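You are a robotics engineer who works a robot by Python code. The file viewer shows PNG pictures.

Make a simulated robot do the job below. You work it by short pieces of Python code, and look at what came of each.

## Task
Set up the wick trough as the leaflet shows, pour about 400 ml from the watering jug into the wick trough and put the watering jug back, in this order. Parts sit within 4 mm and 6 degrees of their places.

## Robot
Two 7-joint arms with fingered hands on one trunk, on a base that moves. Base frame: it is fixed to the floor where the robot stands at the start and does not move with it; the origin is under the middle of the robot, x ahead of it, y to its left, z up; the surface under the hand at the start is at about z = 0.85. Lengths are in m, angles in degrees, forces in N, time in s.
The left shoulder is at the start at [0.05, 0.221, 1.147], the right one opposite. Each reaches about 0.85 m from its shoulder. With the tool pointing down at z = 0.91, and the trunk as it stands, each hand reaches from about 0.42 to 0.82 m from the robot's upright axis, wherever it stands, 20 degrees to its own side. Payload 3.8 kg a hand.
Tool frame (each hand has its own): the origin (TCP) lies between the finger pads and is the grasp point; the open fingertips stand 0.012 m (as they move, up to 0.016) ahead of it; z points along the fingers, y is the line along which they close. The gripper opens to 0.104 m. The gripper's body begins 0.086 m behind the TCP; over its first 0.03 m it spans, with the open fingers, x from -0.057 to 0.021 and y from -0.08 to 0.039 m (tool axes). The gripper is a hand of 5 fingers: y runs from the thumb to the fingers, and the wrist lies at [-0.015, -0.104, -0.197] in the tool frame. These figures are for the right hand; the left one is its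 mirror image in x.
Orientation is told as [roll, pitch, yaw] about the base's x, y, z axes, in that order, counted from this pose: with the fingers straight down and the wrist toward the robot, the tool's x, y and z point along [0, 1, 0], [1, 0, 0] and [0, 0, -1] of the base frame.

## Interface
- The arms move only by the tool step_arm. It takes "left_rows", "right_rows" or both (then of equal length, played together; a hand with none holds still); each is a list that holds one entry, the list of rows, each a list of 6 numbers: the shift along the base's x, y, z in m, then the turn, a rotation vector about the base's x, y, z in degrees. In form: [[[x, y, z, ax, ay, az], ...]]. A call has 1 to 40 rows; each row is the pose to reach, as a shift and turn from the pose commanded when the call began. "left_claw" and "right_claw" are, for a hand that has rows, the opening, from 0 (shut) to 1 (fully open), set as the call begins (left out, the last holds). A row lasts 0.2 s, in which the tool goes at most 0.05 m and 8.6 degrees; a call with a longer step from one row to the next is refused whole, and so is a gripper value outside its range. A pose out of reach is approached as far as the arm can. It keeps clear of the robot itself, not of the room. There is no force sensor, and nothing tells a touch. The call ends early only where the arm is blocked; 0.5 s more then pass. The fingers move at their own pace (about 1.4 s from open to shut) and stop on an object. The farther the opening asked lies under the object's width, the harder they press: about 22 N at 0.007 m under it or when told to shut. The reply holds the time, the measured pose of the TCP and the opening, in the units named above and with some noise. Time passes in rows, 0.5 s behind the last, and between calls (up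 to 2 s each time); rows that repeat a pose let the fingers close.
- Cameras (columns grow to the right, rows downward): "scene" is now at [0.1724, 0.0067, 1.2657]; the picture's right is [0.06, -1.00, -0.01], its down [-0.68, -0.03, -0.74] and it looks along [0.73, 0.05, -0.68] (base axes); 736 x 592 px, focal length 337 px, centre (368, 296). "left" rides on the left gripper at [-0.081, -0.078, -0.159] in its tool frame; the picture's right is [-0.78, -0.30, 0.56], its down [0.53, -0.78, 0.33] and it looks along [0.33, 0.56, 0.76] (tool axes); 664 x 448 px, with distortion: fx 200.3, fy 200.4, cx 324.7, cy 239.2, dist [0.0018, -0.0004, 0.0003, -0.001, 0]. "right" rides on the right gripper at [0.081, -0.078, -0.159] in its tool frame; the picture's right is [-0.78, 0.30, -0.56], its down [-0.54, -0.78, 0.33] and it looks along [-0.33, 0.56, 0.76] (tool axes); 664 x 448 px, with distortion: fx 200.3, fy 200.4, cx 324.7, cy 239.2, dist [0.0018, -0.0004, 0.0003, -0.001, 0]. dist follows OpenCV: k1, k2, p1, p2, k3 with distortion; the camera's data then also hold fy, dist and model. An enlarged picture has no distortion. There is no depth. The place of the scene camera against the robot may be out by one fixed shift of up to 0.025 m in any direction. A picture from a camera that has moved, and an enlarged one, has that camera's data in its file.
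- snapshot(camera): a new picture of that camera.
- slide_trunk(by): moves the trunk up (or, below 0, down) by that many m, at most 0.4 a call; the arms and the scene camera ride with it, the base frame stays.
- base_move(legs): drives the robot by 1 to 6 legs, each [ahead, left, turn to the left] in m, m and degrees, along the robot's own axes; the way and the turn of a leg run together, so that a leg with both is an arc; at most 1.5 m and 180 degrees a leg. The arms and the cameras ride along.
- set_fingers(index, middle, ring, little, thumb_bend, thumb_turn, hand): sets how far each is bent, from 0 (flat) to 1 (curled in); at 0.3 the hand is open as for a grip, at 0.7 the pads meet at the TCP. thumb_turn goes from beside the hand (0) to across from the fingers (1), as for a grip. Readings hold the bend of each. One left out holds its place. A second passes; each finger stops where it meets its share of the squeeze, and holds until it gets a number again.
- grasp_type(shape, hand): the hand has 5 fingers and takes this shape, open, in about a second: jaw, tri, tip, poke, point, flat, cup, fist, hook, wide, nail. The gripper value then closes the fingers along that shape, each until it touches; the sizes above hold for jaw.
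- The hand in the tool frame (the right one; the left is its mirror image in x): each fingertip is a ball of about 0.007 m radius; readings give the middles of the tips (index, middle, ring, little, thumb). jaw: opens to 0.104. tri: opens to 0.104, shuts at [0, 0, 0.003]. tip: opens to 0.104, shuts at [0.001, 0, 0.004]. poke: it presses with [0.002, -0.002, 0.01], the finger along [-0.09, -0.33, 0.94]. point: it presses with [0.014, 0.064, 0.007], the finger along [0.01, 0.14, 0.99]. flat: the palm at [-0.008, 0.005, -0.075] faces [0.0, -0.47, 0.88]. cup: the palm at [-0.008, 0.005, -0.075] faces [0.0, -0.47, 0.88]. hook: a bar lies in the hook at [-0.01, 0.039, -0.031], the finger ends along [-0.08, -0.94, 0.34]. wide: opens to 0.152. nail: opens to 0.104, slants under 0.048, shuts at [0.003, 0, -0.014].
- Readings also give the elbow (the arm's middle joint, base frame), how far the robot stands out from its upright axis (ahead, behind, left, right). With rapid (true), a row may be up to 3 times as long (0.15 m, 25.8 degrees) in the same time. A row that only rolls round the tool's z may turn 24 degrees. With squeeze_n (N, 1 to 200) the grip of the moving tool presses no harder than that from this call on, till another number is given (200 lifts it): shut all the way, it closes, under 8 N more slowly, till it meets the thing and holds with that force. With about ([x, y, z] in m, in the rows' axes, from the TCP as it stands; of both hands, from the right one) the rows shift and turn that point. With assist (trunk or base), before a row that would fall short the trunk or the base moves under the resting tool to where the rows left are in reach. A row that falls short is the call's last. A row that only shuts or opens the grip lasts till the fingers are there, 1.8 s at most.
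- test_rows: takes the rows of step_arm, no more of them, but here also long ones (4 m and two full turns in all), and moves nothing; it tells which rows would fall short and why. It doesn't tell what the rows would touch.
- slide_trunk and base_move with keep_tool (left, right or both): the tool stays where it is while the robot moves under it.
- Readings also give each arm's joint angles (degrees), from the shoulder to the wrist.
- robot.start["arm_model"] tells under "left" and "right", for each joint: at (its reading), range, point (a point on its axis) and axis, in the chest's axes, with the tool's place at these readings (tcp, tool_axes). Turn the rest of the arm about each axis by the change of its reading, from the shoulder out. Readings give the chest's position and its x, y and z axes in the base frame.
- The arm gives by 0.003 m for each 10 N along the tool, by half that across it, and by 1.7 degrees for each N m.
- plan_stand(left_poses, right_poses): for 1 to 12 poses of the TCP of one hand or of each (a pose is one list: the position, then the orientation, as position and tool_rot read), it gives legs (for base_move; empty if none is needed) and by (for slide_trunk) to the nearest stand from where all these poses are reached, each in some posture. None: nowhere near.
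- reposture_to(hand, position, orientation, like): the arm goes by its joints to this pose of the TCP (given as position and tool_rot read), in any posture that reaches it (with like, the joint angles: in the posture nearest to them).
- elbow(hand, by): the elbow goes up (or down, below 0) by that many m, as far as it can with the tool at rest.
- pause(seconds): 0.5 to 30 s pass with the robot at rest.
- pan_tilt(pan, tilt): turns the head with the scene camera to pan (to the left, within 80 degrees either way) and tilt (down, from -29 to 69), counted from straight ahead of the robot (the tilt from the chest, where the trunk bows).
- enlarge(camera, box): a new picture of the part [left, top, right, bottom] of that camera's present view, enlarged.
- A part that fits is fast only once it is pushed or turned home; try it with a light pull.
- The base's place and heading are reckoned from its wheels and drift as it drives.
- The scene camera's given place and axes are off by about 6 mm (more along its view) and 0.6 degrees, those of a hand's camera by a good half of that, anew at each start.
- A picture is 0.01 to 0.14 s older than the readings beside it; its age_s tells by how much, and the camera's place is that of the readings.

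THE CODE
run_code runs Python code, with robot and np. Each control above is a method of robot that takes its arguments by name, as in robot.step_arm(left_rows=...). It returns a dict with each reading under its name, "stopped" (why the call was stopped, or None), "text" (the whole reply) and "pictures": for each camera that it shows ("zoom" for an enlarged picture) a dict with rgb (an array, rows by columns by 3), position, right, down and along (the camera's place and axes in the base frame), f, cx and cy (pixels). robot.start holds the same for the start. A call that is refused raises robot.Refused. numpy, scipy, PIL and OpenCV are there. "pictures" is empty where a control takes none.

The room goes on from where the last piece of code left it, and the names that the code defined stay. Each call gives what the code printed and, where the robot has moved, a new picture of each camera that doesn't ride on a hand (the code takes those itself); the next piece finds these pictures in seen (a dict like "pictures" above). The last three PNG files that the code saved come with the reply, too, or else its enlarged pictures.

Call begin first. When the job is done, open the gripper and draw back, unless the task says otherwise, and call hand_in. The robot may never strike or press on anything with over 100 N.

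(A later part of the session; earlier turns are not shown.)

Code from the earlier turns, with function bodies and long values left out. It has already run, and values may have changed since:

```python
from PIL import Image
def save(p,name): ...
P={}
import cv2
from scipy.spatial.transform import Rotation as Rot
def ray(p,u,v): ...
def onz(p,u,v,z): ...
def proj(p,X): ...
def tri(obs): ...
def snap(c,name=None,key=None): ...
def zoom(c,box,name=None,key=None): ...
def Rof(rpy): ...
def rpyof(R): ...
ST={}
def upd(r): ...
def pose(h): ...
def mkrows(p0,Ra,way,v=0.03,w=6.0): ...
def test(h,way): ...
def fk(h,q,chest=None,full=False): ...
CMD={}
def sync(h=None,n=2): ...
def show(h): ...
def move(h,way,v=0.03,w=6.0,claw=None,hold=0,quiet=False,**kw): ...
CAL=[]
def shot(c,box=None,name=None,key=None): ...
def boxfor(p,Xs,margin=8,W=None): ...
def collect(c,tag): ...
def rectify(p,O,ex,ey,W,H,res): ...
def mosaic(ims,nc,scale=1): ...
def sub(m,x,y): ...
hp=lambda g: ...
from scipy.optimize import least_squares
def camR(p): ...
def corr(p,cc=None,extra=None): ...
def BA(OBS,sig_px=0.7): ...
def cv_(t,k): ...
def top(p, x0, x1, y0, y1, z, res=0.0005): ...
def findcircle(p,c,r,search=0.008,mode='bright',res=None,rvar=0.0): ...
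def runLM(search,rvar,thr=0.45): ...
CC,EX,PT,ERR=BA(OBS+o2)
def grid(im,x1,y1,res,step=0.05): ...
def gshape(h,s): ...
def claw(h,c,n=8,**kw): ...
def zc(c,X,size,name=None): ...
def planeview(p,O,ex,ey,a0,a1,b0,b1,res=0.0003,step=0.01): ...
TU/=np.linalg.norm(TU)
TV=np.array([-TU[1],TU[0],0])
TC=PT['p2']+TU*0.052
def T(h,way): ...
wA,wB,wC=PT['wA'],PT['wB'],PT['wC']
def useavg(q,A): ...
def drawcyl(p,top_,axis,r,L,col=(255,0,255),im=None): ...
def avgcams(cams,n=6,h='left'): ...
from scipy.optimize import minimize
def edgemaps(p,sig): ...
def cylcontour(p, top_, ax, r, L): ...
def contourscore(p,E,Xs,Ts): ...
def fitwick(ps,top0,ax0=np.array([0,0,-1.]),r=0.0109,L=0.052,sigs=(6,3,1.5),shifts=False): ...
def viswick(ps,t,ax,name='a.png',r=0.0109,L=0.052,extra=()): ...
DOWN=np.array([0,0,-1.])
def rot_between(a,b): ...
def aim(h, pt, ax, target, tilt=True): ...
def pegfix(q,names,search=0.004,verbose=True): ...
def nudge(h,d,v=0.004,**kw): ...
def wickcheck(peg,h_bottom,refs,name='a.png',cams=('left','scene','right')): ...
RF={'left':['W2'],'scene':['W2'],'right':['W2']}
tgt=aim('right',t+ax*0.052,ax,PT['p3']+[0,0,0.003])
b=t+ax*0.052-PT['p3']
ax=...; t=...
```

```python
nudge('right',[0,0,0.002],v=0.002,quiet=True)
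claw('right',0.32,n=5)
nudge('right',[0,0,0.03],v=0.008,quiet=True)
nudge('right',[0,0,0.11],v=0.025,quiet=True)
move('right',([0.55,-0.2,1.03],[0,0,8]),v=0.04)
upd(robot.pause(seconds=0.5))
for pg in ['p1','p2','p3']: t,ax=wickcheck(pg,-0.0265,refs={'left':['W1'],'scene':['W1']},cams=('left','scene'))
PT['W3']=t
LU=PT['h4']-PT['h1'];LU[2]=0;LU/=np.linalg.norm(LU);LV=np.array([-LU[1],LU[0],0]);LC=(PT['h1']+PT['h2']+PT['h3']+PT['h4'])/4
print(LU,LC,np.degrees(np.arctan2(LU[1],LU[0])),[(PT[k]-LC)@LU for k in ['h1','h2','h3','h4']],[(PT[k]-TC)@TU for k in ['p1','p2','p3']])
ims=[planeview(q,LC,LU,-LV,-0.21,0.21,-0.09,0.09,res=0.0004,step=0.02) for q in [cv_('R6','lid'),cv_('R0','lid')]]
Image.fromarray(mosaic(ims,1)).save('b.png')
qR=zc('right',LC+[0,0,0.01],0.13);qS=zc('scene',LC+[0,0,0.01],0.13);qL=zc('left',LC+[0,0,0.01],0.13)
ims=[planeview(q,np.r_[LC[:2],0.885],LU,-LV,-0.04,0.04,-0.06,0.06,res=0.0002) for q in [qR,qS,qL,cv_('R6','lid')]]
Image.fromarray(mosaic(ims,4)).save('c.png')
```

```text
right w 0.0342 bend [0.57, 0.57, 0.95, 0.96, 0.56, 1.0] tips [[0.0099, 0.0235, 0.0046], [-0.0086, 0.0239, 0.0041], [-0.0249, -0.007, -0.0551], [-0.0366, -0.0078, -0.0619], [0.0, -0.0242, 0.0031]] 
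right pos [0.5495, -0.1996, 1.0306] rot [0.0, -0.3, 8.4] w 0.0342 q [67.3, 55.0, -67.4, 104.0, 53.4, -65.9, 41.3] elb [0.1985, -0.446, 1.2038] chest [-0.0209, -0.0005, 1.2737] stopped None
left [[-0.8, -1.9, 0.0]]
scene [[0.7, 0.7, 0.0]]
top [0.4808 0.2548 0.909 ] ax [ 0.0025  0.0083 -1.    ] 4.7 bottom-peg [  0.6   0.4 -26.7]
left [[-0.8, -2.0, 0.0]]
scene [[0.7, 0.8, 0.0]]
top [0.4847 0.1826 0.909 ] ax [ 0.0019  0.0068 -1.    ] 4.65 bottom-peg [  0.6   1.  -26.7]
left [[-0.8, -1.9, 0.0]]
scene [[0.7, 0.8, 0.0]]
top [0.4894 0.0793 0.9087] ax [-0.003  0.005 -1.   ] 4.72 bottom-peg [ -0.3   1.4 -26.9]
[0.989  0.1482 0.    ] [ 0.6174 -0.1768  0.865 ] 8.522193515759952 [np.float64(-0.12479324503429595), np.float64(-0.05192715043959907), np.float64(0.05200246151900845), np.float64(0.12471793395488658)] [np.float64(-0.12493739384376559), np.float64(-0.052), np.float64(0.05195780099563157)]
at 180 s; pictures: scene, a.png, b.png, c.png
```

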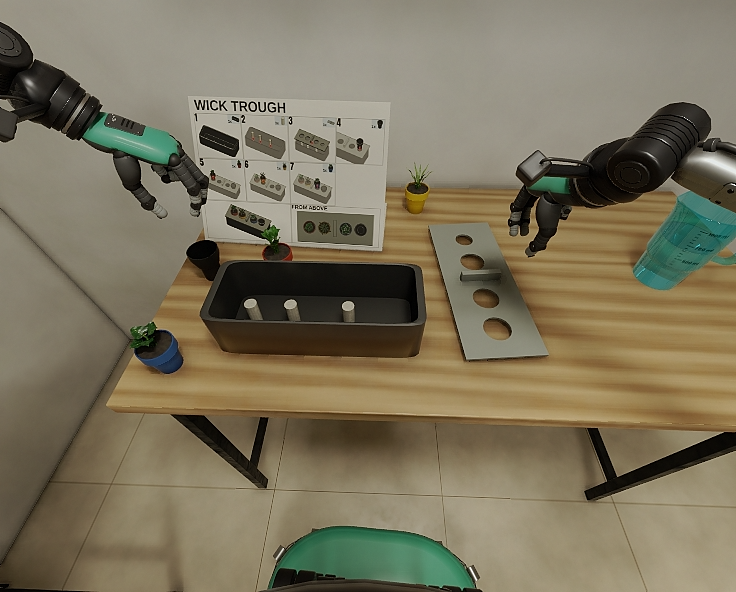

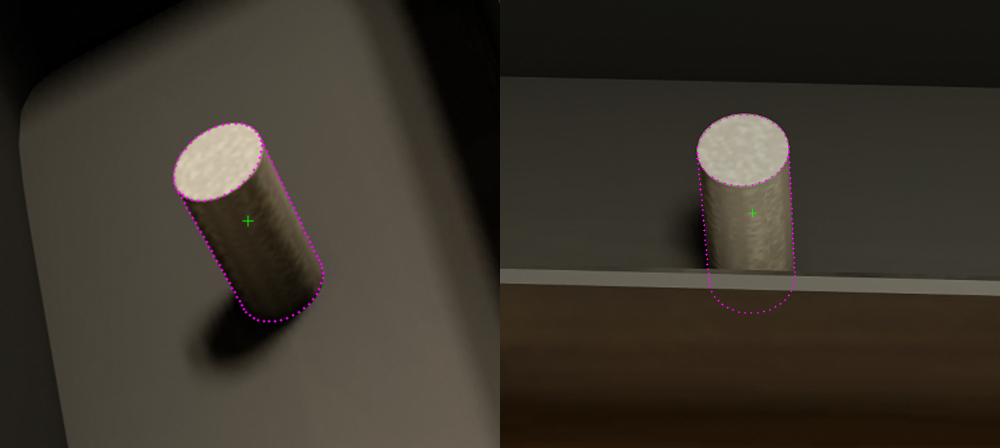

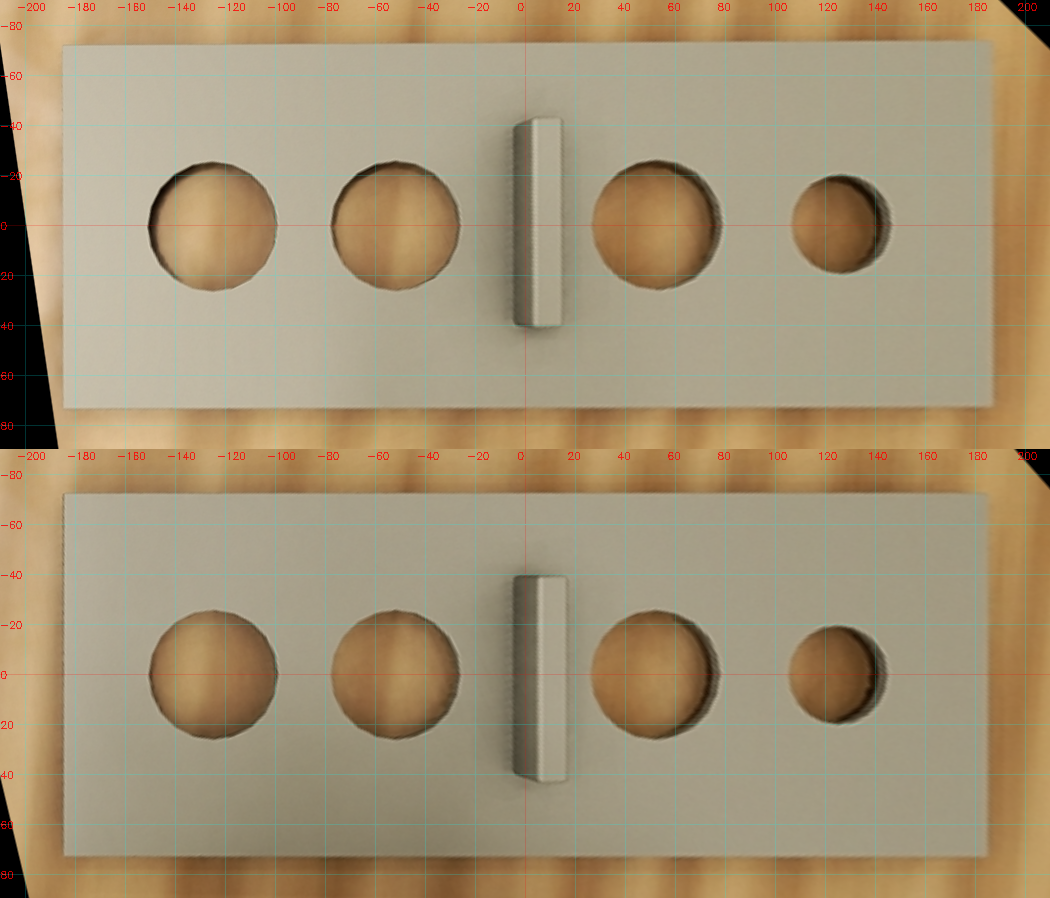

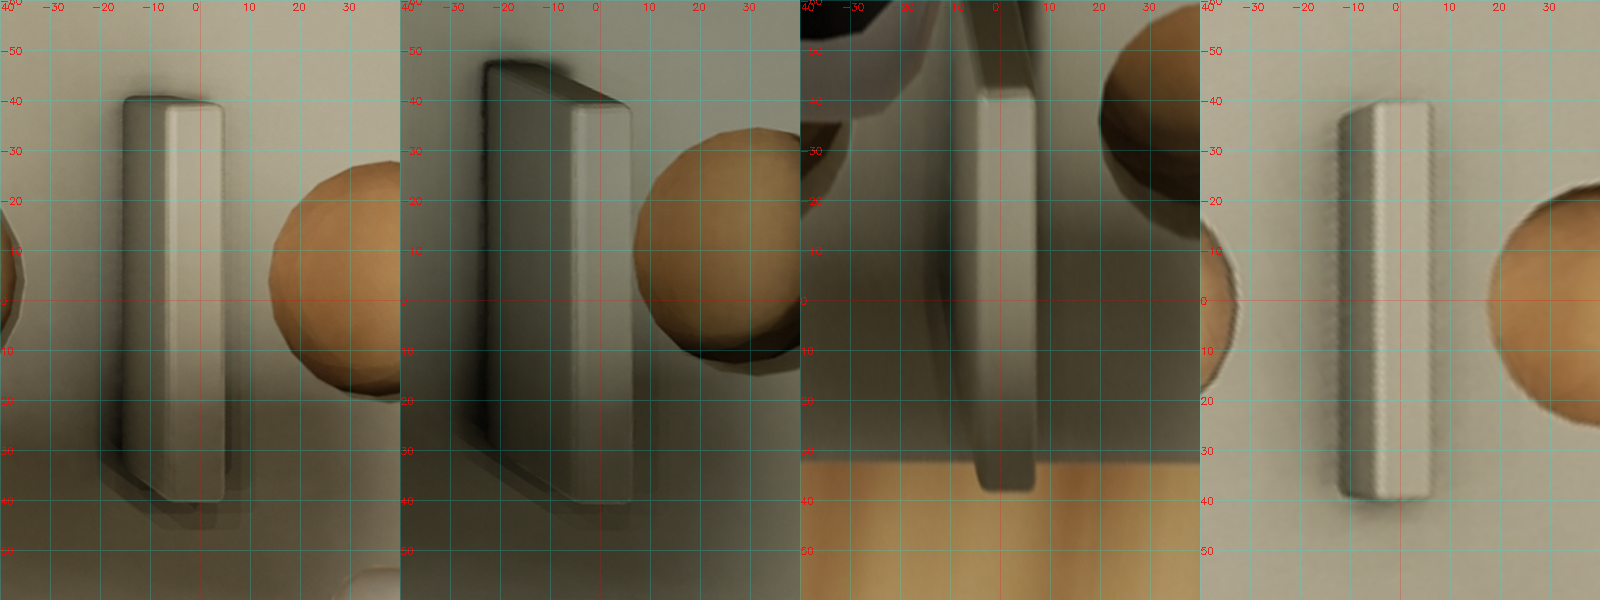

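```python
ly=8.52; ty=np.degrees(np.arctan2(TU[1],TU[0]));print(ty)
print(T('right',[([LC[0],LC[1],0.879],[0,0,ly]),([LC[0],LC[1],1.03],[0,0,ly]),([0.5,-0.05,1.03],[0,0,-40]),([TC[0],TC[1],1.03],[0,0,ty]),([TC[0],TC[1],0.965],[0,0,ty])])[:500])
print(T('left',[([0.5,0.1,1.07],[0,0,-20]),([LC[0],LC[1],1.03],[0,0,ly]),([LC[0],LC[1],0.879],[0,0,ly])])[:700])
print(robot.plan_stand(left_poses=[[LC[0],LC[1],0.879,0,0,ly],[LC[0],LC[1],1.03,0,0,ly],[TC[0],TC[1],1.03,0,0,ty],[TC[0],TC[1],0.965,0,0,ty]])['text'])
print(robot.plan_stand(right_poses=[[LC[0],LC[1],0.879,0,0,ly],[LC[0],LC[1],1.03,0,0,ly],[TC[0],TC[1],1.03,0,0,ty],[TC[0],TC[1],0.965,0,0,ty]])['text'])
print(ST['stands out'])
q=corr(shot('scene'))
print('base front',onz(q,375,527,0.25),onz(q,375,527,0.0),'table edge',onz(q,110,406,0.851),onz(q,700,424,0.851))
```

```text
-86.98550964624623
right hand would fall short: row 4, 5 (row 4: joint 2, 6 at its end (1 is at the shoulder); short by 0.03 m and 8.0 degrees; no clear posture reaches the last pose from here; it does with the base 0.071 m ahead and 0.071 to the left; it does with the tool turned by [30.0, 2.0, 0.0] degrees about the base axes; with assist the robot looks for a place from which the rows are in reach)
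right fingertips at the last pose, as now bent (base frame): [[0.497, 0.107, 0.96], [0.479, 0.105, 0.96], [0.461, 
left hand would fall short: row 2, 3 (row 2: joint 2 at its end (1 is at the shoulder); short by 0.019 m and 2.0 degrees; the last pose is in reach with the trunk moved by -0.25 m; with assist the robot looks for a place from which the rows are in reach)
left fingertips at the last pose, as now bent (base frame): [[0.643, -0.183, 0.876], [0.639, -0.166, 0.876], [0.607, -0.154, 0.936], [0.603, -0.143, 0.942], [0.594, -0.181, 0.877]]
legs: [[0.15, -0.15, 0.0]]
by: 0.0
legs: [[0.15, 0.075, 0.0]]
by: 0.0
[0.612, 0.316, 0.523, 0.52]
base front [0.2357 0.0044 0.25  ] [0.2615 0.0033 0.    ] table edge [0.2983 0.4436 0.851 ] [ 0.3476 -0.4833  0.851 ]
at 180 s; pictures: scene
```

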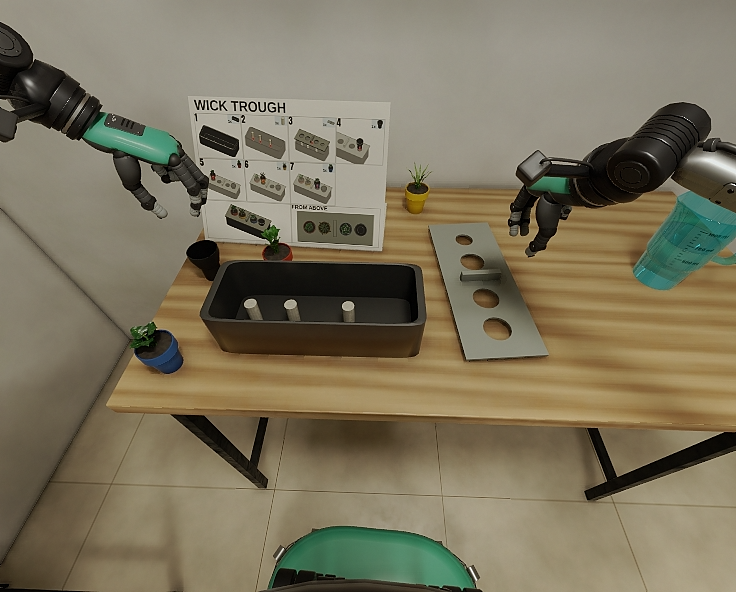

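```python
def circpts(c,r,n=60,ax=np.array([0,0,1.])):
    a=np.cross(ax,[0.0,1,0]);a/=np.linalg.norm(a);b=np.cross(ax,a);th=np.linspace(0,2*np.pi,n,endpoint=False)
    return c+r*(np.outer(np.cos(th),a)+np.outer(np.sin(th),b)),-np.outer(np.sin(th),a)+np.outer(np.cos(th),b)
def fitcirc(ps,c0,r0,sigs=(5,2.5,1.2),fixr=False,tilt=False):
    x=np.zeros(6)
    def get(x):
        ax=np.array([x[4]*0.02,x[5]*0.02,1.]) if tilt else np.array([0,0,1.]); ax=ax/np.linalg.norm(ax)
        return np.array(c0)+x[:3]*0.001,r0+(0 if fixr else x[3]*0.0005),ax
    for sg in sigs:
        Es=[edgemaps(p,sg) for p in ps]
        def f(x):
            c,r,ax=get(x); X,Tn=circpts(c,r,ax=ax); return -sum(contourscore(p,E,X,Tn) for p,E in zip(ps,Es))
        o=minimize(f,x,method='Nelder-Mead',options={'initial_simplex':np.vstack([x,x+np.eye(6)*sg/2.5]),'xatol':0.03,'fatol':1e-4,'maxfev':600}); x=o.x
    return get(x)+(-o.fun/len(ps),)
def crop(p,X,size,out=300,circles=(),pts=()):
    im=np.asarray(p['rgb']).astype(np.uint8); uv=proj(p,X)[0]; d=(np.array(X)-p['position'])@p['along']; s=size/2*p['f']/d
    k=out/(2*s); M=np.array([[k,0,-k*(uv[0]-s)],[0,k,-k*(uv[1]-s)]]); im=cv2.warpAffine(im,M,(out,out),flags=cv2.INTER_CUBIC)
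    for cc in circles:
        for u,v in proj(p,circpts(np.array(cc[0]),cc[1],48,*(cc[2:]))[0]): cv2.circle(im,(int(round(k*u+M[0,2])),int(round(k*v+M[1,2]))),1,(255,0,255),-1)
    for Y in pts:
        u,v=proj(p,Y)[0]; cv2.drawMarker(im,(int(round(k*u+M[0,2])),int(round(k*v+M[1,2]))),(0,255,0),cv2.MARKER_CROSS,8,1)
    return im
vs=[cv_(t,'leftside') for t in ['L1','L2','L3','L6','S1']]
# initial guesses from the top views
def guess(obs): return tri([(q,*proj(q,np.array([x,y,0.85]))[0]) for q,x,y in obs])
fg=guess([(vs[0],0.646,0.402),(vs[1],0.641,0.411),(vs[2],0.657,0.451),(vs[4],0.666,0.438)]);print(fg)
bg=guess([(vs[0],0.383,0.394),(vs[4],0.413,0.423)]);print(bg)
cF,rF,_,s=fitcirc(vs,fg[0],0.029);print('funnel',cF,rF,s)
vb=[vs[0],vs[3],vs[4],cv_('L0','leftside')]
cB,rB,_,s=fitcirc(vb,bg[0],0.029);print('blue',cB,rB,s)
ims=[crop(q,cF-[0,0,0.03],0.14,circles=[(cF,rF),(np.r_[cF[:2],0.851],0.018)]) for q in vs]+[crop(q,cB-[0,0,0.01],0.14,circles=[(cB,rB),(np.r_[cB[:2],0.851],0.02)]) for q in vb]
Image.fromarray(mosaic(ims,5)).save('a.png')
upd(robot.pan_tilt(pan=20,tilt=40))
qF=zc('scene',cF-[0,0,0.03],0.13);qB=zc('scene',cB,0.16)
def side(q,c,w=0.06,z0=-0.13,z1=0.02,zb=0.851):
    n=q['position']-c; n[2]=0; n/=np.linalg.norm(n); e=np.cross([0,0,1],n)
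    return planeview(q,np.r_[c[:2],zb],e,DOWN,-w,w,z0,z1,res=0.00025)
Image.fromarray(mosaic([side(qF,cF),side(qB,cB)],2)).save('b.png')
upd(robot.pan_tilt(pan=0,tilt=35))
qY=zc('scene',[0.86,-0.05,0.9],0.18,'c.png')
```

```text
(array([0.597 , 0.3867, 0.9249]), [0.00028853520627829433, 7.929840704979644e-05, 0.0004254144425219716, 0.000529877601379581])
(array([0.3814, 0.3824, 0.9113]), [0.0004830348618426252, 0.0004830348618426878])
funnel [0.5974 0.3872 0.9244] 0.02871632669389975 5.407500909062032
blue [0.381  0.3813 0.9128] 0.027257286287925585 4.364231493919641
at 182 s; pictures: scene, a.png, b.png, c.png
```

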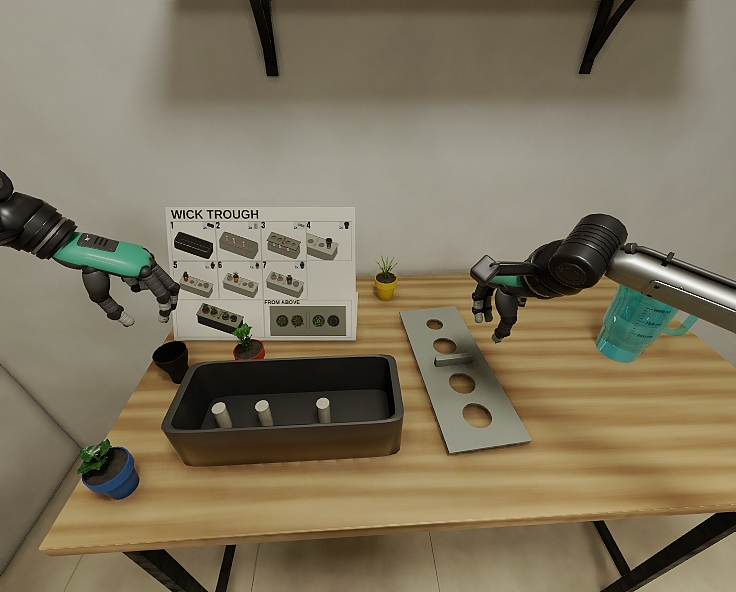

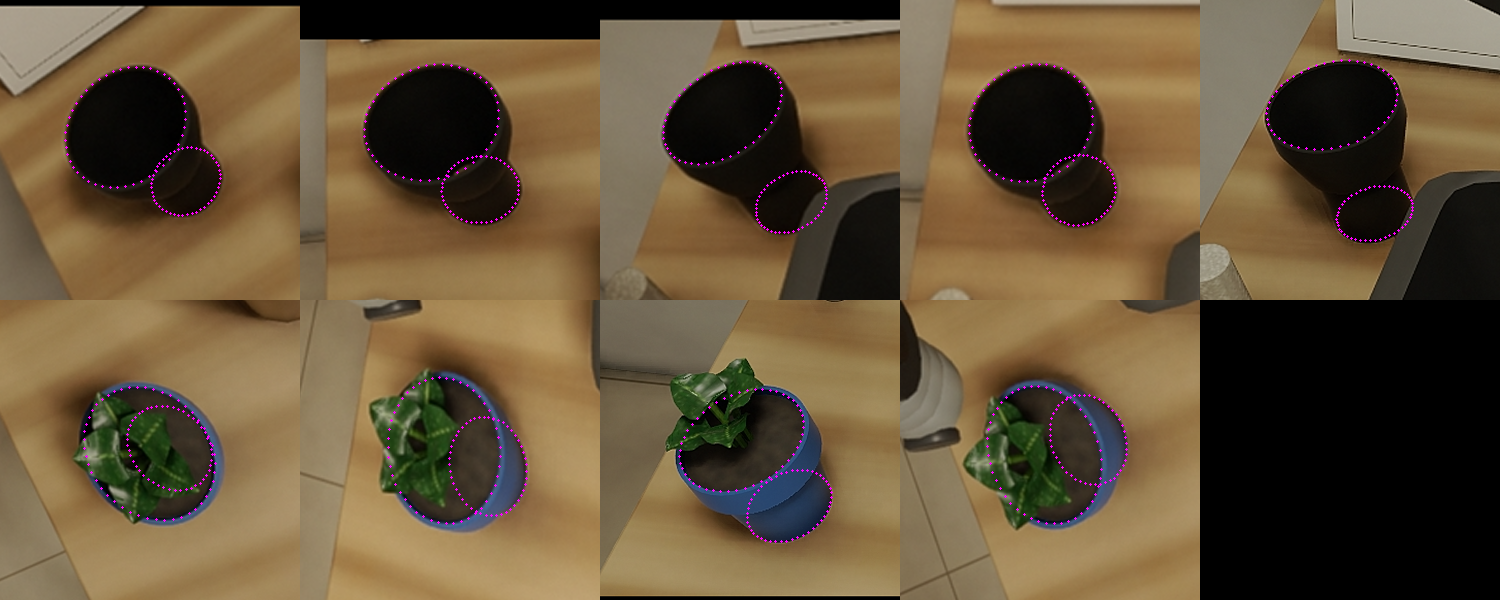

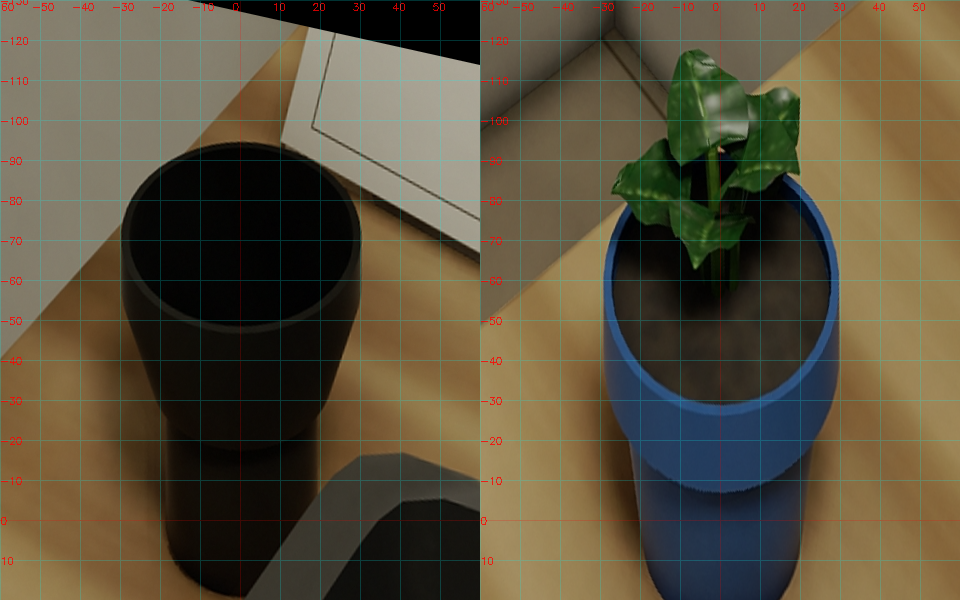

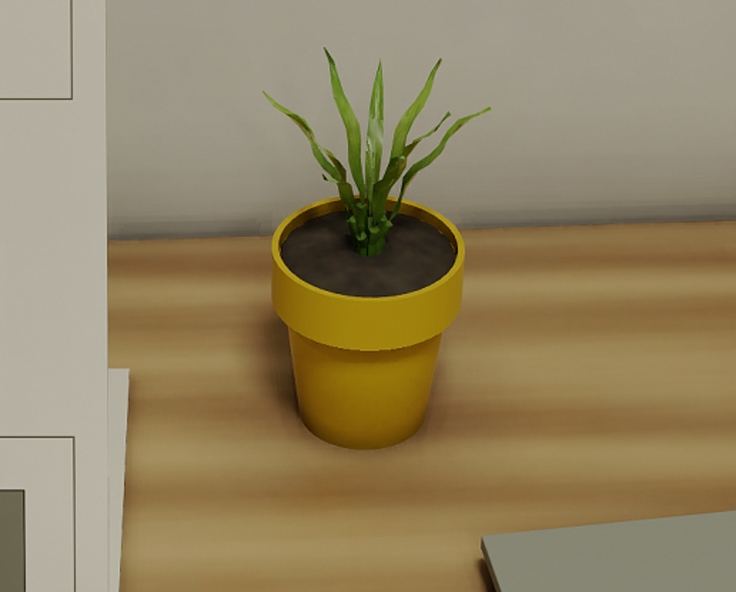

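```python
g=tri([(cv_('S1','full'),*proj(cv_('S1','full'),onz(corr(dict(P['z1a'],cam='scene')),519,147,0.913))[0]),(corr(dict(P['zl1'],cam='left')),167,186)])
cR0=onz(corr(dict(P['z1a'],cam='scene')),519,147,0.913);print(g,cR0)
upd(robot.pan_tilt(pan=10,tilt=40))
vr=[zc('scene',cR0,0.14),zc('left',cR0,0.14),cv_('L1','leaf'),cv_('L3','leaf'),cv_('R2','leaf')]
cR,rR,_,s=fitcirc(vr,cR0,0.0275);print('red',cR,rR,s)
cY0=onz(qY,368,247,0.913);print(cY0)
vy=[qY,zc('right',cY0,0.14),cv_('L4','leaf'),corr(dict(P['z1c'],cam='scene')),corr(dict(P['zr1'],cam='right'))]
cY,rY,_,s=fitcirc(vy,cY0,0.0275);print('yellow',cY,rY,s)
ims=[crop(q,cR,0.14,circles=[(cR,rR)]) for q in vr]+[crop(q,cY,0.14,circles=[(cY,rY),(np.r_[cY[:2],0.851],0.02)]) for q in vy]
Image.fromarray(mosaic(ims,5)).save('a.png')
move('right',([0.48,-0.42,1.16],[0,0,0]),v=0.04)
qJ1=corr(dict(P['zjug1'],cam='scene'))
j0=onz(qJ1,303,490,0.851);print(j0)
qJ2=zc('right',j0+[0,0,0.1],0.3,'b.png')
move('right',([0.40,-0.42,1.2],[0,0,0]),v=0.04)
upd(robot.pan_tilt(pan=-42,tilt=25))
qJ3=zc('scene',j0+[0,0,0.1],0.27,'c.png')
```

```text
(array([0.6147, 0.2404, 0.9084]), [0.00011868251085338578, 0.00011868251085333266]) [0.6103 0.2386 0.913 ]
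red [0.6164 0.2413 0.9102] 0.027580821681131882 4.254098686746973
[ 0.87   -0.0479  0.913 ]
yellow [ 0.8701 -0.0475  0.9127] 0.02727232328173088 5.56396467375726
right pos [0.4777, -0.4199, 1.1593] rot [0.3, -0.4, 0.4] w 0.0342 q [69.8, 86.8, -53.3, 105.8, 81.1, -68.8, 19.4] elb [0.0635, -0.5116, 1.2749] chest [-0.0214, -0.0005, 1.2737] stopped None
[ 0.6606 -0.5504  0.851 ]
right pos [0.399, -0.4206, 1.2] rot [0.0, -0.1, 0.3] w 0.0342 q [75.1, 102.2, -53.3, 118.5, 91.0, -70.6, 19.3] elb [-0.0125, -0.5122, 1.298] chest [-0.0213, -0.0001, 1.2736] stopped None
at 188 s; pictures: scene, a.png, b.png, c.png
```

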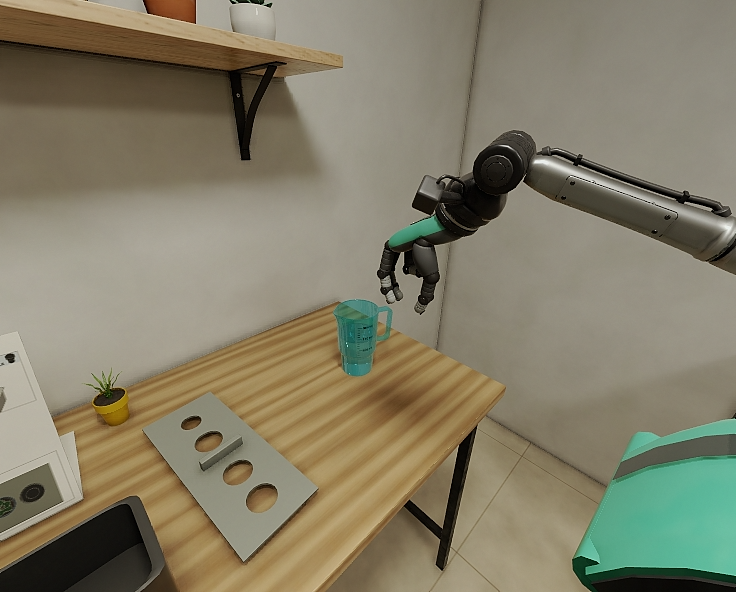

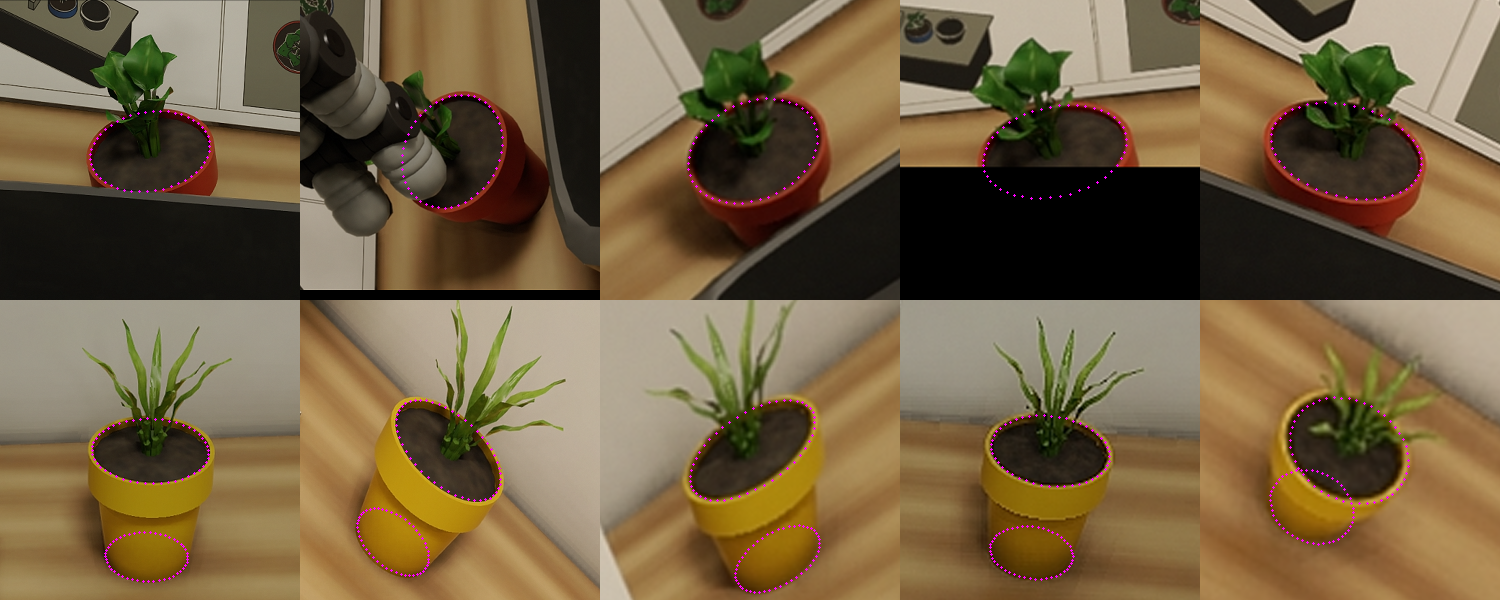

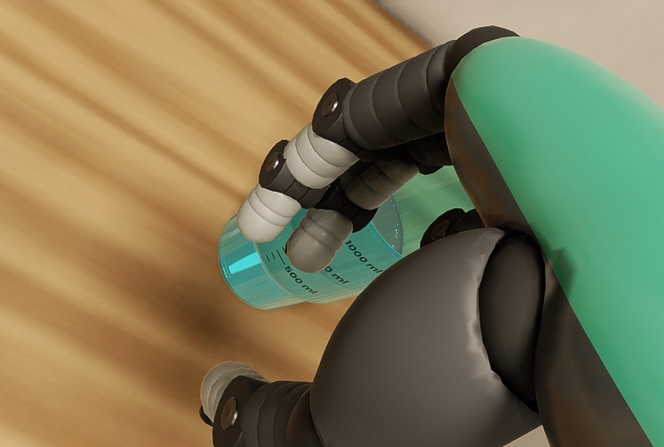

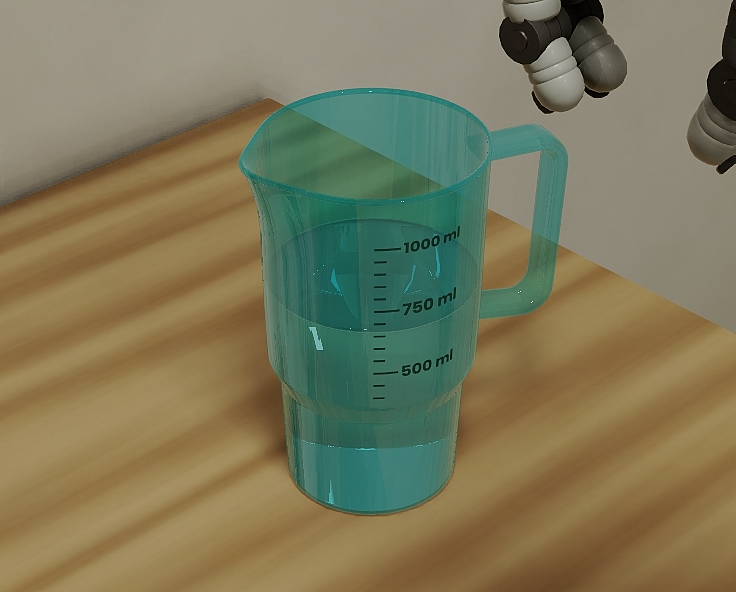

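```python
print('right wall',onz(P['sR2'],553,371,0),onz(P['sR2'],500,345,0),onz(P['sR'],555,357,0))
ODO=(np.eye(3),np.zeros(3))
for d in CAL:
    for k,v in d.items():
        if isinstance(v,dict): v['odo']=ODO
def shot(c,box=None,name=None,key=None):
    p=zoom(c,box,name,key) if box is not None else snap(c,name,key)
    p['cam']=c; p['st']=dict(ST); p['odo']=ODO
    return p
def corr(p,cc=None,extra=None,odo=None):
    cc=cc or CC; c=p['cam']; M=camR(p); q=dict(p)
    hd=p['st']['robot x, y, heading'][2] if 'st' in p else 0
    pos=np.array(p['position'])+M@cc[c][:3]+(Rot.from_euler('z',hd,degrees=True).apply(cc['shift']) if c=='scene' else 0)
    M=M@Rot.from_rotvec(cc[c][3:]).as_matrix()
    if extra is not None:
        pos=pos+extra[:3]; M=Rot.from_rotvec(extra[3:]).as_matrix()@M
    Rw,tw=odo or p.get('odo',(np.eye(3),np.zeros(3)))
    q['position']=Rw@pos+tw;q['right'],q['down'],q['along']=(Rw@M).T
    return q
def pose(h): return ODO[0]@np.array(ST[h+'_position'],float)+ODO[1],ODO[0]@Rof(ST[h+'_tool_rot'])
_mk=mkrows
def mkrows(p0,Ra,way,v=0.03,w=6.0):
    Rw,tw=ODO; f=lambda p,R:(Rw.T@(np.array(p,float)-tw),Rw.T@R)
    return _mk(*f(p0,Ra),[f(p,R) for p,R in way],v,w)
def test(h,way):
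    p0,Ra=pose(h);Rw=ODO[0]
    rows=[[float(a) for a in list(Rw.T@(np.array(p)-p0))+list(Rw.T@Rot.from_matrix(R@Ra.T).as_rotvec(degrees=True))] for p,R in way]
    return robot.test_rows(**{h+'_rows':[rows]})
def show(h):
    p,R=pose(h); print(h,'pos',p,'rot',np.round(rpyof(R),1),'w',ST[h+'_width'],'q',ST[h+'_joint angles'],'elb',ST[h+'_elbow'],'chest',ST['chest position'],ST.get('stopped') or '')
# leaflet reference in the calibrated frame
LP=np.array([PT[n] for n in PT if n.startswith('lf')]); lc=LP.mean(0); _,_,Vt=np.linalg.svd(LP-lc); ln=Vt[2]*np.sign(-Vt[2][0]); print('leaflet normal',ln,np.std((LP-lc)@ln),lc)
lex=np.cross([0,0,1.],ln); lex/=np.linalg.norm(lex); lex*=np.sign(-lex[1]); ley=np.cross(ln,lex); ley*=np.sign(-ley[2])
LO=lc-lex*0.25-ley*0.2; LW,LH,LRES=720,580,0.0007
LREF=hp(cv2.cvtColor(rectify(cv_('S1','leaf'),LO,lex,ley,LW,LH,LRES),cv2.COLOR_RGB2GRAY))
LXY=np.round(np.stack([(LP-LO)@lex,(LP-LO)@ley],1)/LRES).astype(int); LX=LO+np.outer(LXY[:,0]*LRES,lex)+np.outer(LXY[:,1]*LRES,ley)
LCOR=np.array([LX[np.argmin(LXY@v)] for v in [(1,1),(1,-1),(-1,1),(-1,-1)]])
def leafmatch(q,S=45):
    g=np.pad(hp(cv2.cvtColor(rectify(q,LO,lex,ley,LW,LH,LRES),cv2.COLOR_RGB2GRAY)),S+20);out=[]
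    for (x,y),X in zip(LXY,LX):
        Tm=LREF[y-18:y+19,x-18:x+19]; Sx=g[y+20-18:y+20+19+2*S,x+20-18:x+20+19+2*S]
        m=cv2.matchTemplate(Sx,Tm,cv2.TM_CCOEFF_NORMED); yy,xx=np.unravel_index(m.argmax(),m.shape)
        if m.max()>0.85 and 0<xx<2*S and 0<yy<2*S:
            sx,sy=sub(m,xx,yy); out.append((X,proj(q,X+(sx-S)*lex*LRES+(sy-S)*ley*LRES)[0]))
    return out
def localize(cams=('scene','left','right'),apply=True):
    global ODO
    views=[]
    for c in cams:
        f=shot(c); b=boxfor(corr(f),LCOR,margin=15)
        if b is None: continue
        p=shot(c,b); m=leafmatch(corr(p))
        if len(m)>=10: views.append((p,np.array([a for a,_ in m]),np.array([u for _,u in m])))
        print(c,len(m),end='; ')
    if not views: print('no view'); return
    piv=np.array([0.5,0.1,0])
    def od(x):
        Q=Rot.from_rotvec([0,0,x[2]]).as_matrix(); return (Q@ODO[0],Q@(ODO[1]-piv)+piv+np.array([x[0],x[1],0]))
    pr=np.array([0.02,0.02,0.03]+([0.0007]*3+[np.radians(0.1)]*3)*len(views))
    def f(x):
        r=[]
        for i,(p,X,uv) in enumerate(views): r.append(((proj(corr(p,None,x[3+6*i:9+6*i],od(x)),X)-uv)/1.0).ravel())
        return np.r_[np.concatenate(r),x/pr]
    o=least_squares(f,np.zeros(len(pr)),x_scale=pr,loss='soft_l1',f_scale=2)
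    print('loc dx,dy mm',o.x[:2]*1000,'dth',np.degrees(o.x[2]).round(2),'med res',np.median(abs(o.fun)).round(2),'nuis',np.round(o.x[3:]/pr[3:],1))
    if apply:
        old=ODO; ODO=od(o.x)
        for h in CMD:
            p,R=CMD[h]; CMD[h]=(ODO[0]@old[0].T@(p-old[1])+ODO[1],ODO[0]@old[0].T@R)
upd(robot.pan_tilt(pan=15,tilt=35))
localize(apply=False)
move('right',([0.40,-0.33,1.2],[0,0,0]),v=0.04)
r=upd(robot.base_move(legs=[[0.05,-0.2,0]])); print(r['stopped'],ST['robot x, y, heading']); sync(n=1)
upd(robot.pan_tilt(pan=25,tilt=38))
localize(); localize(apply=False); show('left')
```

```text
right wall [ 0.4366 -1.5286  0.    ] [ 0.7203 -1.4466  0.    ] [ 0.4252 -1.5196  0.    ]
leaflet normal [-0.8499  0.0129  0.5268] 0.013877000210825831 [0.7807 0.2561 0.9998]
scene 68; left 13; right 23; loc dx,dy mm [ 0.7229 -3.5993] dth 0.52 med res 0.27 nuis [  2.    1.8  -1.    2.5   0.5  -1.2  -0.8   0.4  -0.2   0.8   1.2  -0.5  -0.7  -3.7  -0.6  -5.2 -10.   12.6]
right pos [ 0.3981 -0.3282  1.1994] rot [-0.1 -0.1  0.3] w 0.0342 q [74.2, 92.8, -48.5, 128.4, 83.5, -78.1, 36.9] elb [0.032, -0.515, 1.2868] chest [-0.0191, 0.0012, 1.2738] 
None [0.0474, -0.1971, 0.0]
scene 40; left 29; right 3; loc dx,dy mm [ 2.277  -1.6875] dth 0.29 med res 0.63 nuis [ 1.1  1.4  0.3  2.1  1.4 -1.7 -1.1 -1.4 -0.2 -2.8  0.2  1.8]
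scene 41; left 29; right 2; loc dx,dy mm [-0.4163 -0.3452] dth 0.07 med res 0.6 nuis [ 1.5  1.8  0.2  2.4  1.4 -2.1 -1.5 -1.8  0.2 -2.7 -0.5  2.1]
left pos [0.5812 0.1411 1.072 ] rot [  0.   -0.2 -69.7] w 0.033 q [86.0, 62.5, -81.8, 72.0, 119.5, -74.4, -64.8] elb [0.2293, 0.2662, 1.2613] chest [0.029, -0.1989, 1.2739]
at 194 s; pictures: scene, 735_zoom.png, 737_zoom.png, 739_zoom.png
```

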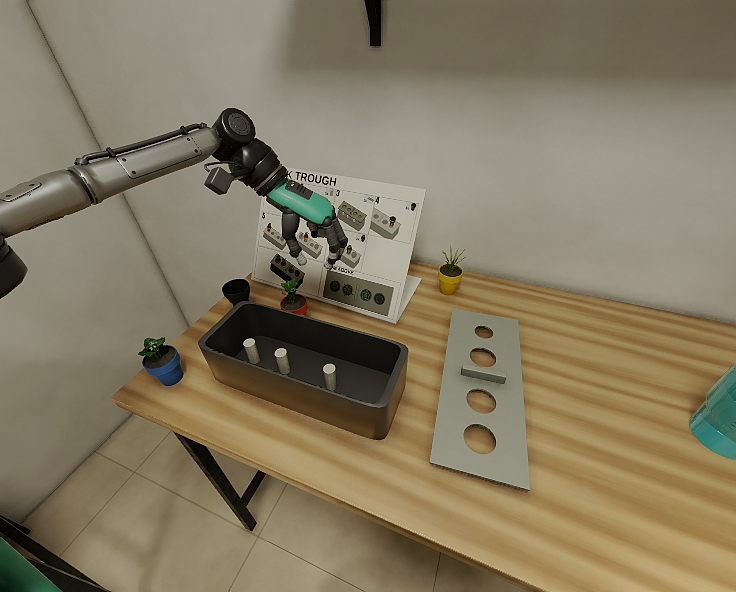

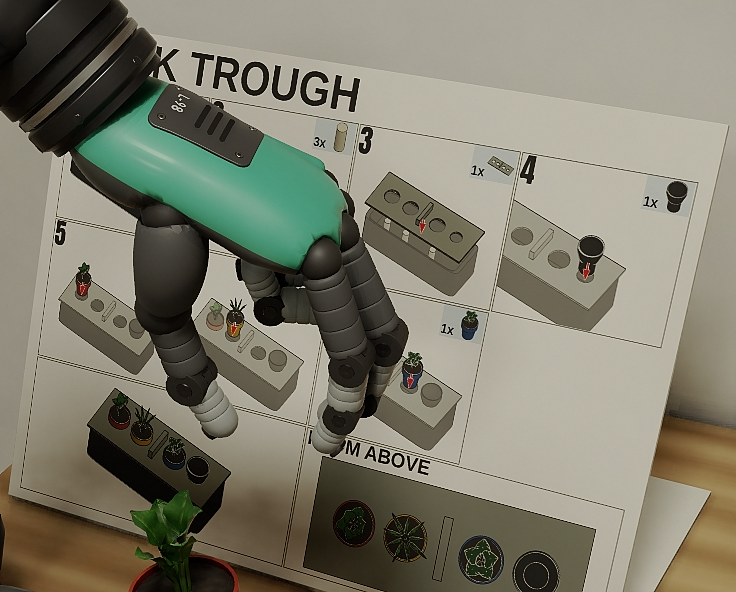

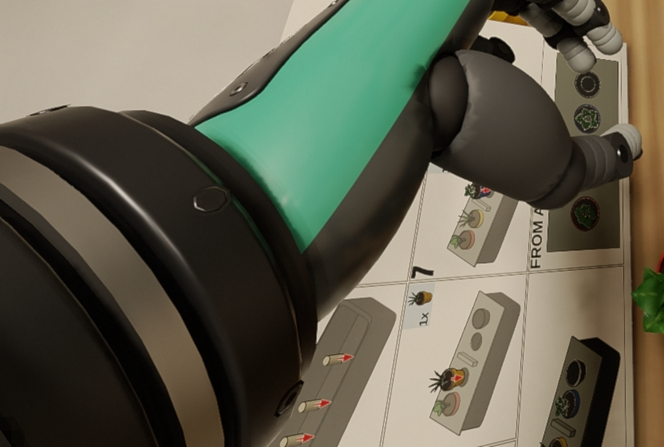

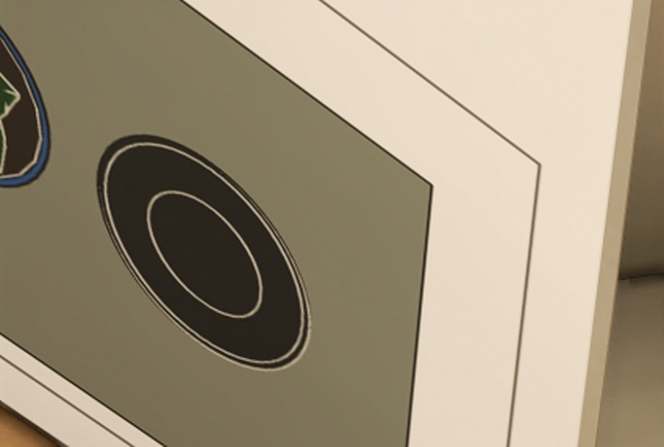

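```python
LP=np.array([PT[n] for n in PT if n.startswith('lf')])
keep=np.ones(len(LP),bool)
for thr in [0.03,0.01,0.004,0.002,0.001,0.001]:
    lc=LP[keep].mean(0); _,_,Vt=np.linalg.svd(LP[keep]-lc); ln=Vt[2]*np.sign(-Vt[2][0]); keep=abs((LP-lc)@ln)<thr
LP=LP[keep]; print(len(LP),ln,np.std((LP-lc)@ln),lc)
lex=np.cross([0,0,1.],ln); lex/=np.linalg.norm(lex); lex*=np.sign(-lex[1]); ley=np.cross(ln,lex); ley*=np.sign(-ley[2])
LO=lc-lex*0.25-ley*0.2
LREF=hp(cv2.cvtColor(rectify(cv_('S1','leaf'),LO,lex,ley,LW,LH,LRES),cv2.COLOR_RGB2GRAY))
LXY=np.round(np.stack([(LP-LO)@lex,(LP-LO)@ley],1)/LRES).astype(int); LX=LO+np.outer(LXY[:,0]*LRES,lex)+np.outer(LXY[:,1]*LRES,ley)
LCOR=np.array([LX[np.argmin(LXY@v)] for v in [(1,1),(1,-1),(-1,1),(-1,-1)]])
move('left',([0.47,0.22,1.15],[0,0,10]),v=0.04,w=8)
move('right',([0.46,-0.3,1.2],[0,-10,-10]),v=0.04,w=8)
upd(robot.pause(seconds=0.5))
localize(); localize(apply=False); print(ODO)
for c in ['scene','left','right']:
    for n,r_,m in [('W1',0.0109,'bright'),('W2',0.0109,'bright'),('h1',0.0257,'hole'),('h4',0.0197,'hole')]:
        q=zc(c,PT[n],0.09); X,_,s,_=findcircle(q,PT[n],r_,0.006,m); print(c,n,np.round((X-PT[n])*1000,1),round(s,2))
print(T('left',[([LC[0],LC[1],1.03],[0,0,ly]),([LC[0],LC[1],0.879],[0,0,ly]),([LC[0],LC[1],1.03],[0,0,ly]),([0.5,-0.05,1.03],[0,0,-40]),([TC[0],TC[1],1.03],[0,0,ty]),([TC[0],TC[1],0.965],[0,0,ty])])[:300])
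save(shot('left'),'a.png')
```

```text
58 [-0.8639  0.007   0.5037] 0.0004323871161457335 [0.78   0.2498 0.9959]
left pos [0.4692 0.2182 1.1492] rot [ 0.1 -0.2 10.2] w 0.033 q [89.5, 98.5, -74.6, 120.7, 76.5, -69.7, 34.7] elb [0.0562, 0.3148, 1.2816] chest [0.0287, -0.199, 1.2739] 
right pos [ 0.4587 -0.3008  1.1998] rot [ -0.2 -10.6  -9.9] w 0.0342 q [92.1, 44.3, -68.9, 134.0, 55.5, -108.9, 86.5] elb [0.2973, -0.6041, 1.2801] chest [0.0279, -0.1986, 1.2739] 
scene 58; left 56; right 25; loc dx,dy mm [-0.1858  0.8072] dth -0.4 med res 0.11 nuis [ 0.4  0.5  0.2  0.3  0.1  0.5 -0.8 -0.5  0.1 -0.5  0.5 -0.1  0.3  0.   0.   1.   1.  -0.6]
scene 58; left 56; right 24; loc dx,dy mm [0.5877 0.7664] dth 0.01 med res 0.13 nuis [-0.1 -0.2  0.3  0.3  0.3  0.3 -1.3 -1.   0.2 -0.7  0.8 -0.6  1.5  1.3 -0.1 -0.   1.8 -0.7]
(array([[ 1.    ,  0.0018,  0.    ],
       [-0.0018,  1.    ,  0.    ],
       [ 0.    ,  0.    ,  1.    ]]), array([0.0019, 0.    , 0.    ]))
scene W1 [-0.3 -1.5  0. ] 0.85
scene W2 [-0.4 -1.   0. ] 0.89
scene h1 [-1.  -0.7  0. ] 0.87
scene h4 [-1.1 -1.6  0. ] 0.87
left W1 [0.8 0.5 0. ] 0.9
left W2 [1.  0.9 0. ] 0.89
left out of view [725.4886 194.6655]
left h1 [-1.3  6.   0. ] 0.0
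left h4 [0.6 0.9 0. ] 0.87
right out of view [-458.6347  147.9262]
right W1 [6. 6. 0.] -0.0
right out of view [-299.8679  187.7286]
right W2 [6. 6. 0.] -0.0
right h1 [-0.4 -0.3  0. ] 0.9
right h4 [-0.1 -0.9  0. ] 0.88
every row is in reach
left fingertips at the last pose, as now bent (base frame): [[0.477, 0.107, 0.962], [0.494, 0.109, 0.962], [0.51, 0.14, 1.022], [0.52, 0.142, 1.028], [0.484, 0.156, 0.963]]
at 198 s; pictures: scene, a.png
```

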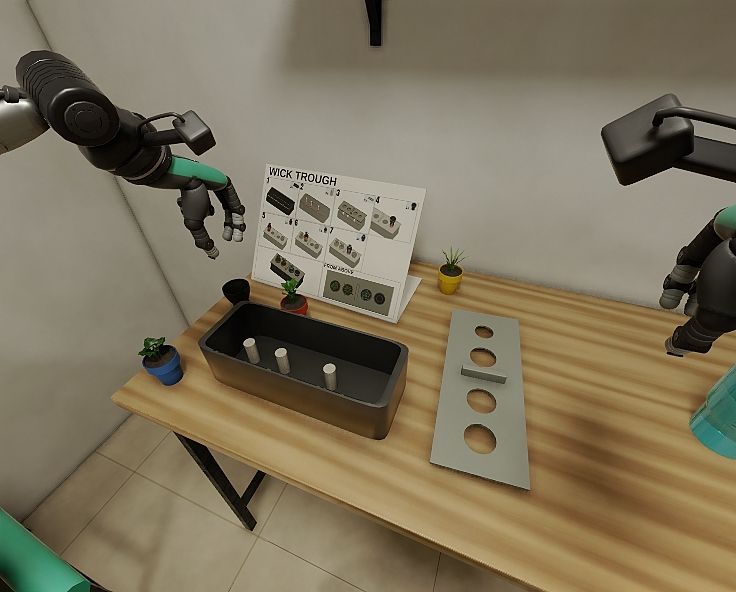

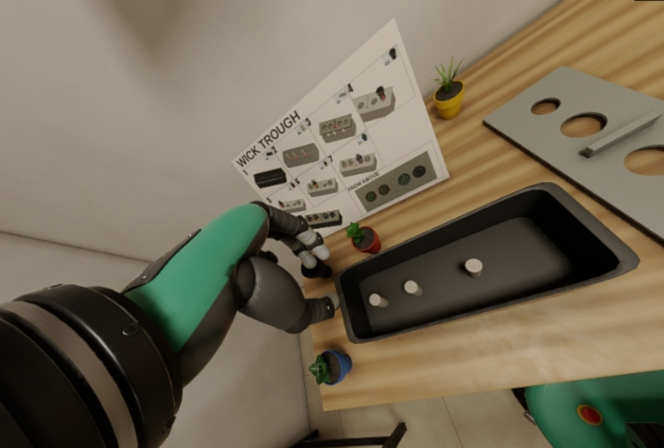

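```python
def refix(q,refs=(('W1',0.0109,'bright'),('W2',0.0109,'bright'))):
    ds=[]
    for n,r_,m in refs:
        z=zc(q['cam'],PT[n],0.07); X,_,s,_=findcircle(z,PT[n],r_,0.005,m)
        if s>0.5: ds.append(PT[n]-X)
    q=dict(q)
    if ds: q['position']=q['position']+np.mean(ds,0)
    return q
ZR=0.949
ims=[]
for c in ['scene','left']:
    for sg in [-1,1]:
        q=refix(zc(c,np.r_[TC[:2],ZR]+TU*0.14*sg,0.2))
        ims.append(planeview(q,np.r_[TC[:2],ZR],TU,-TV,*((-0.2,-0.1) if sg<0 else (0.1,0.2)),-0.085,0.085,res=0.00027))
Image.fromarray(mosaic(ims,4)).save('a.png')
qq=zc('left',PT['h2']+LV*0.073,0.15,'b.png')
Image.fromarray(planeview(qq,np.r_[LC[:2],0.851]+LV*0.073,LU,DOWN,-0.09,-0.02,-0.025,0.015,res=0.0001,step=0.005)).save('c.png')
```

```text
at 198 s; pictures: a.png, b.png, c.png
```

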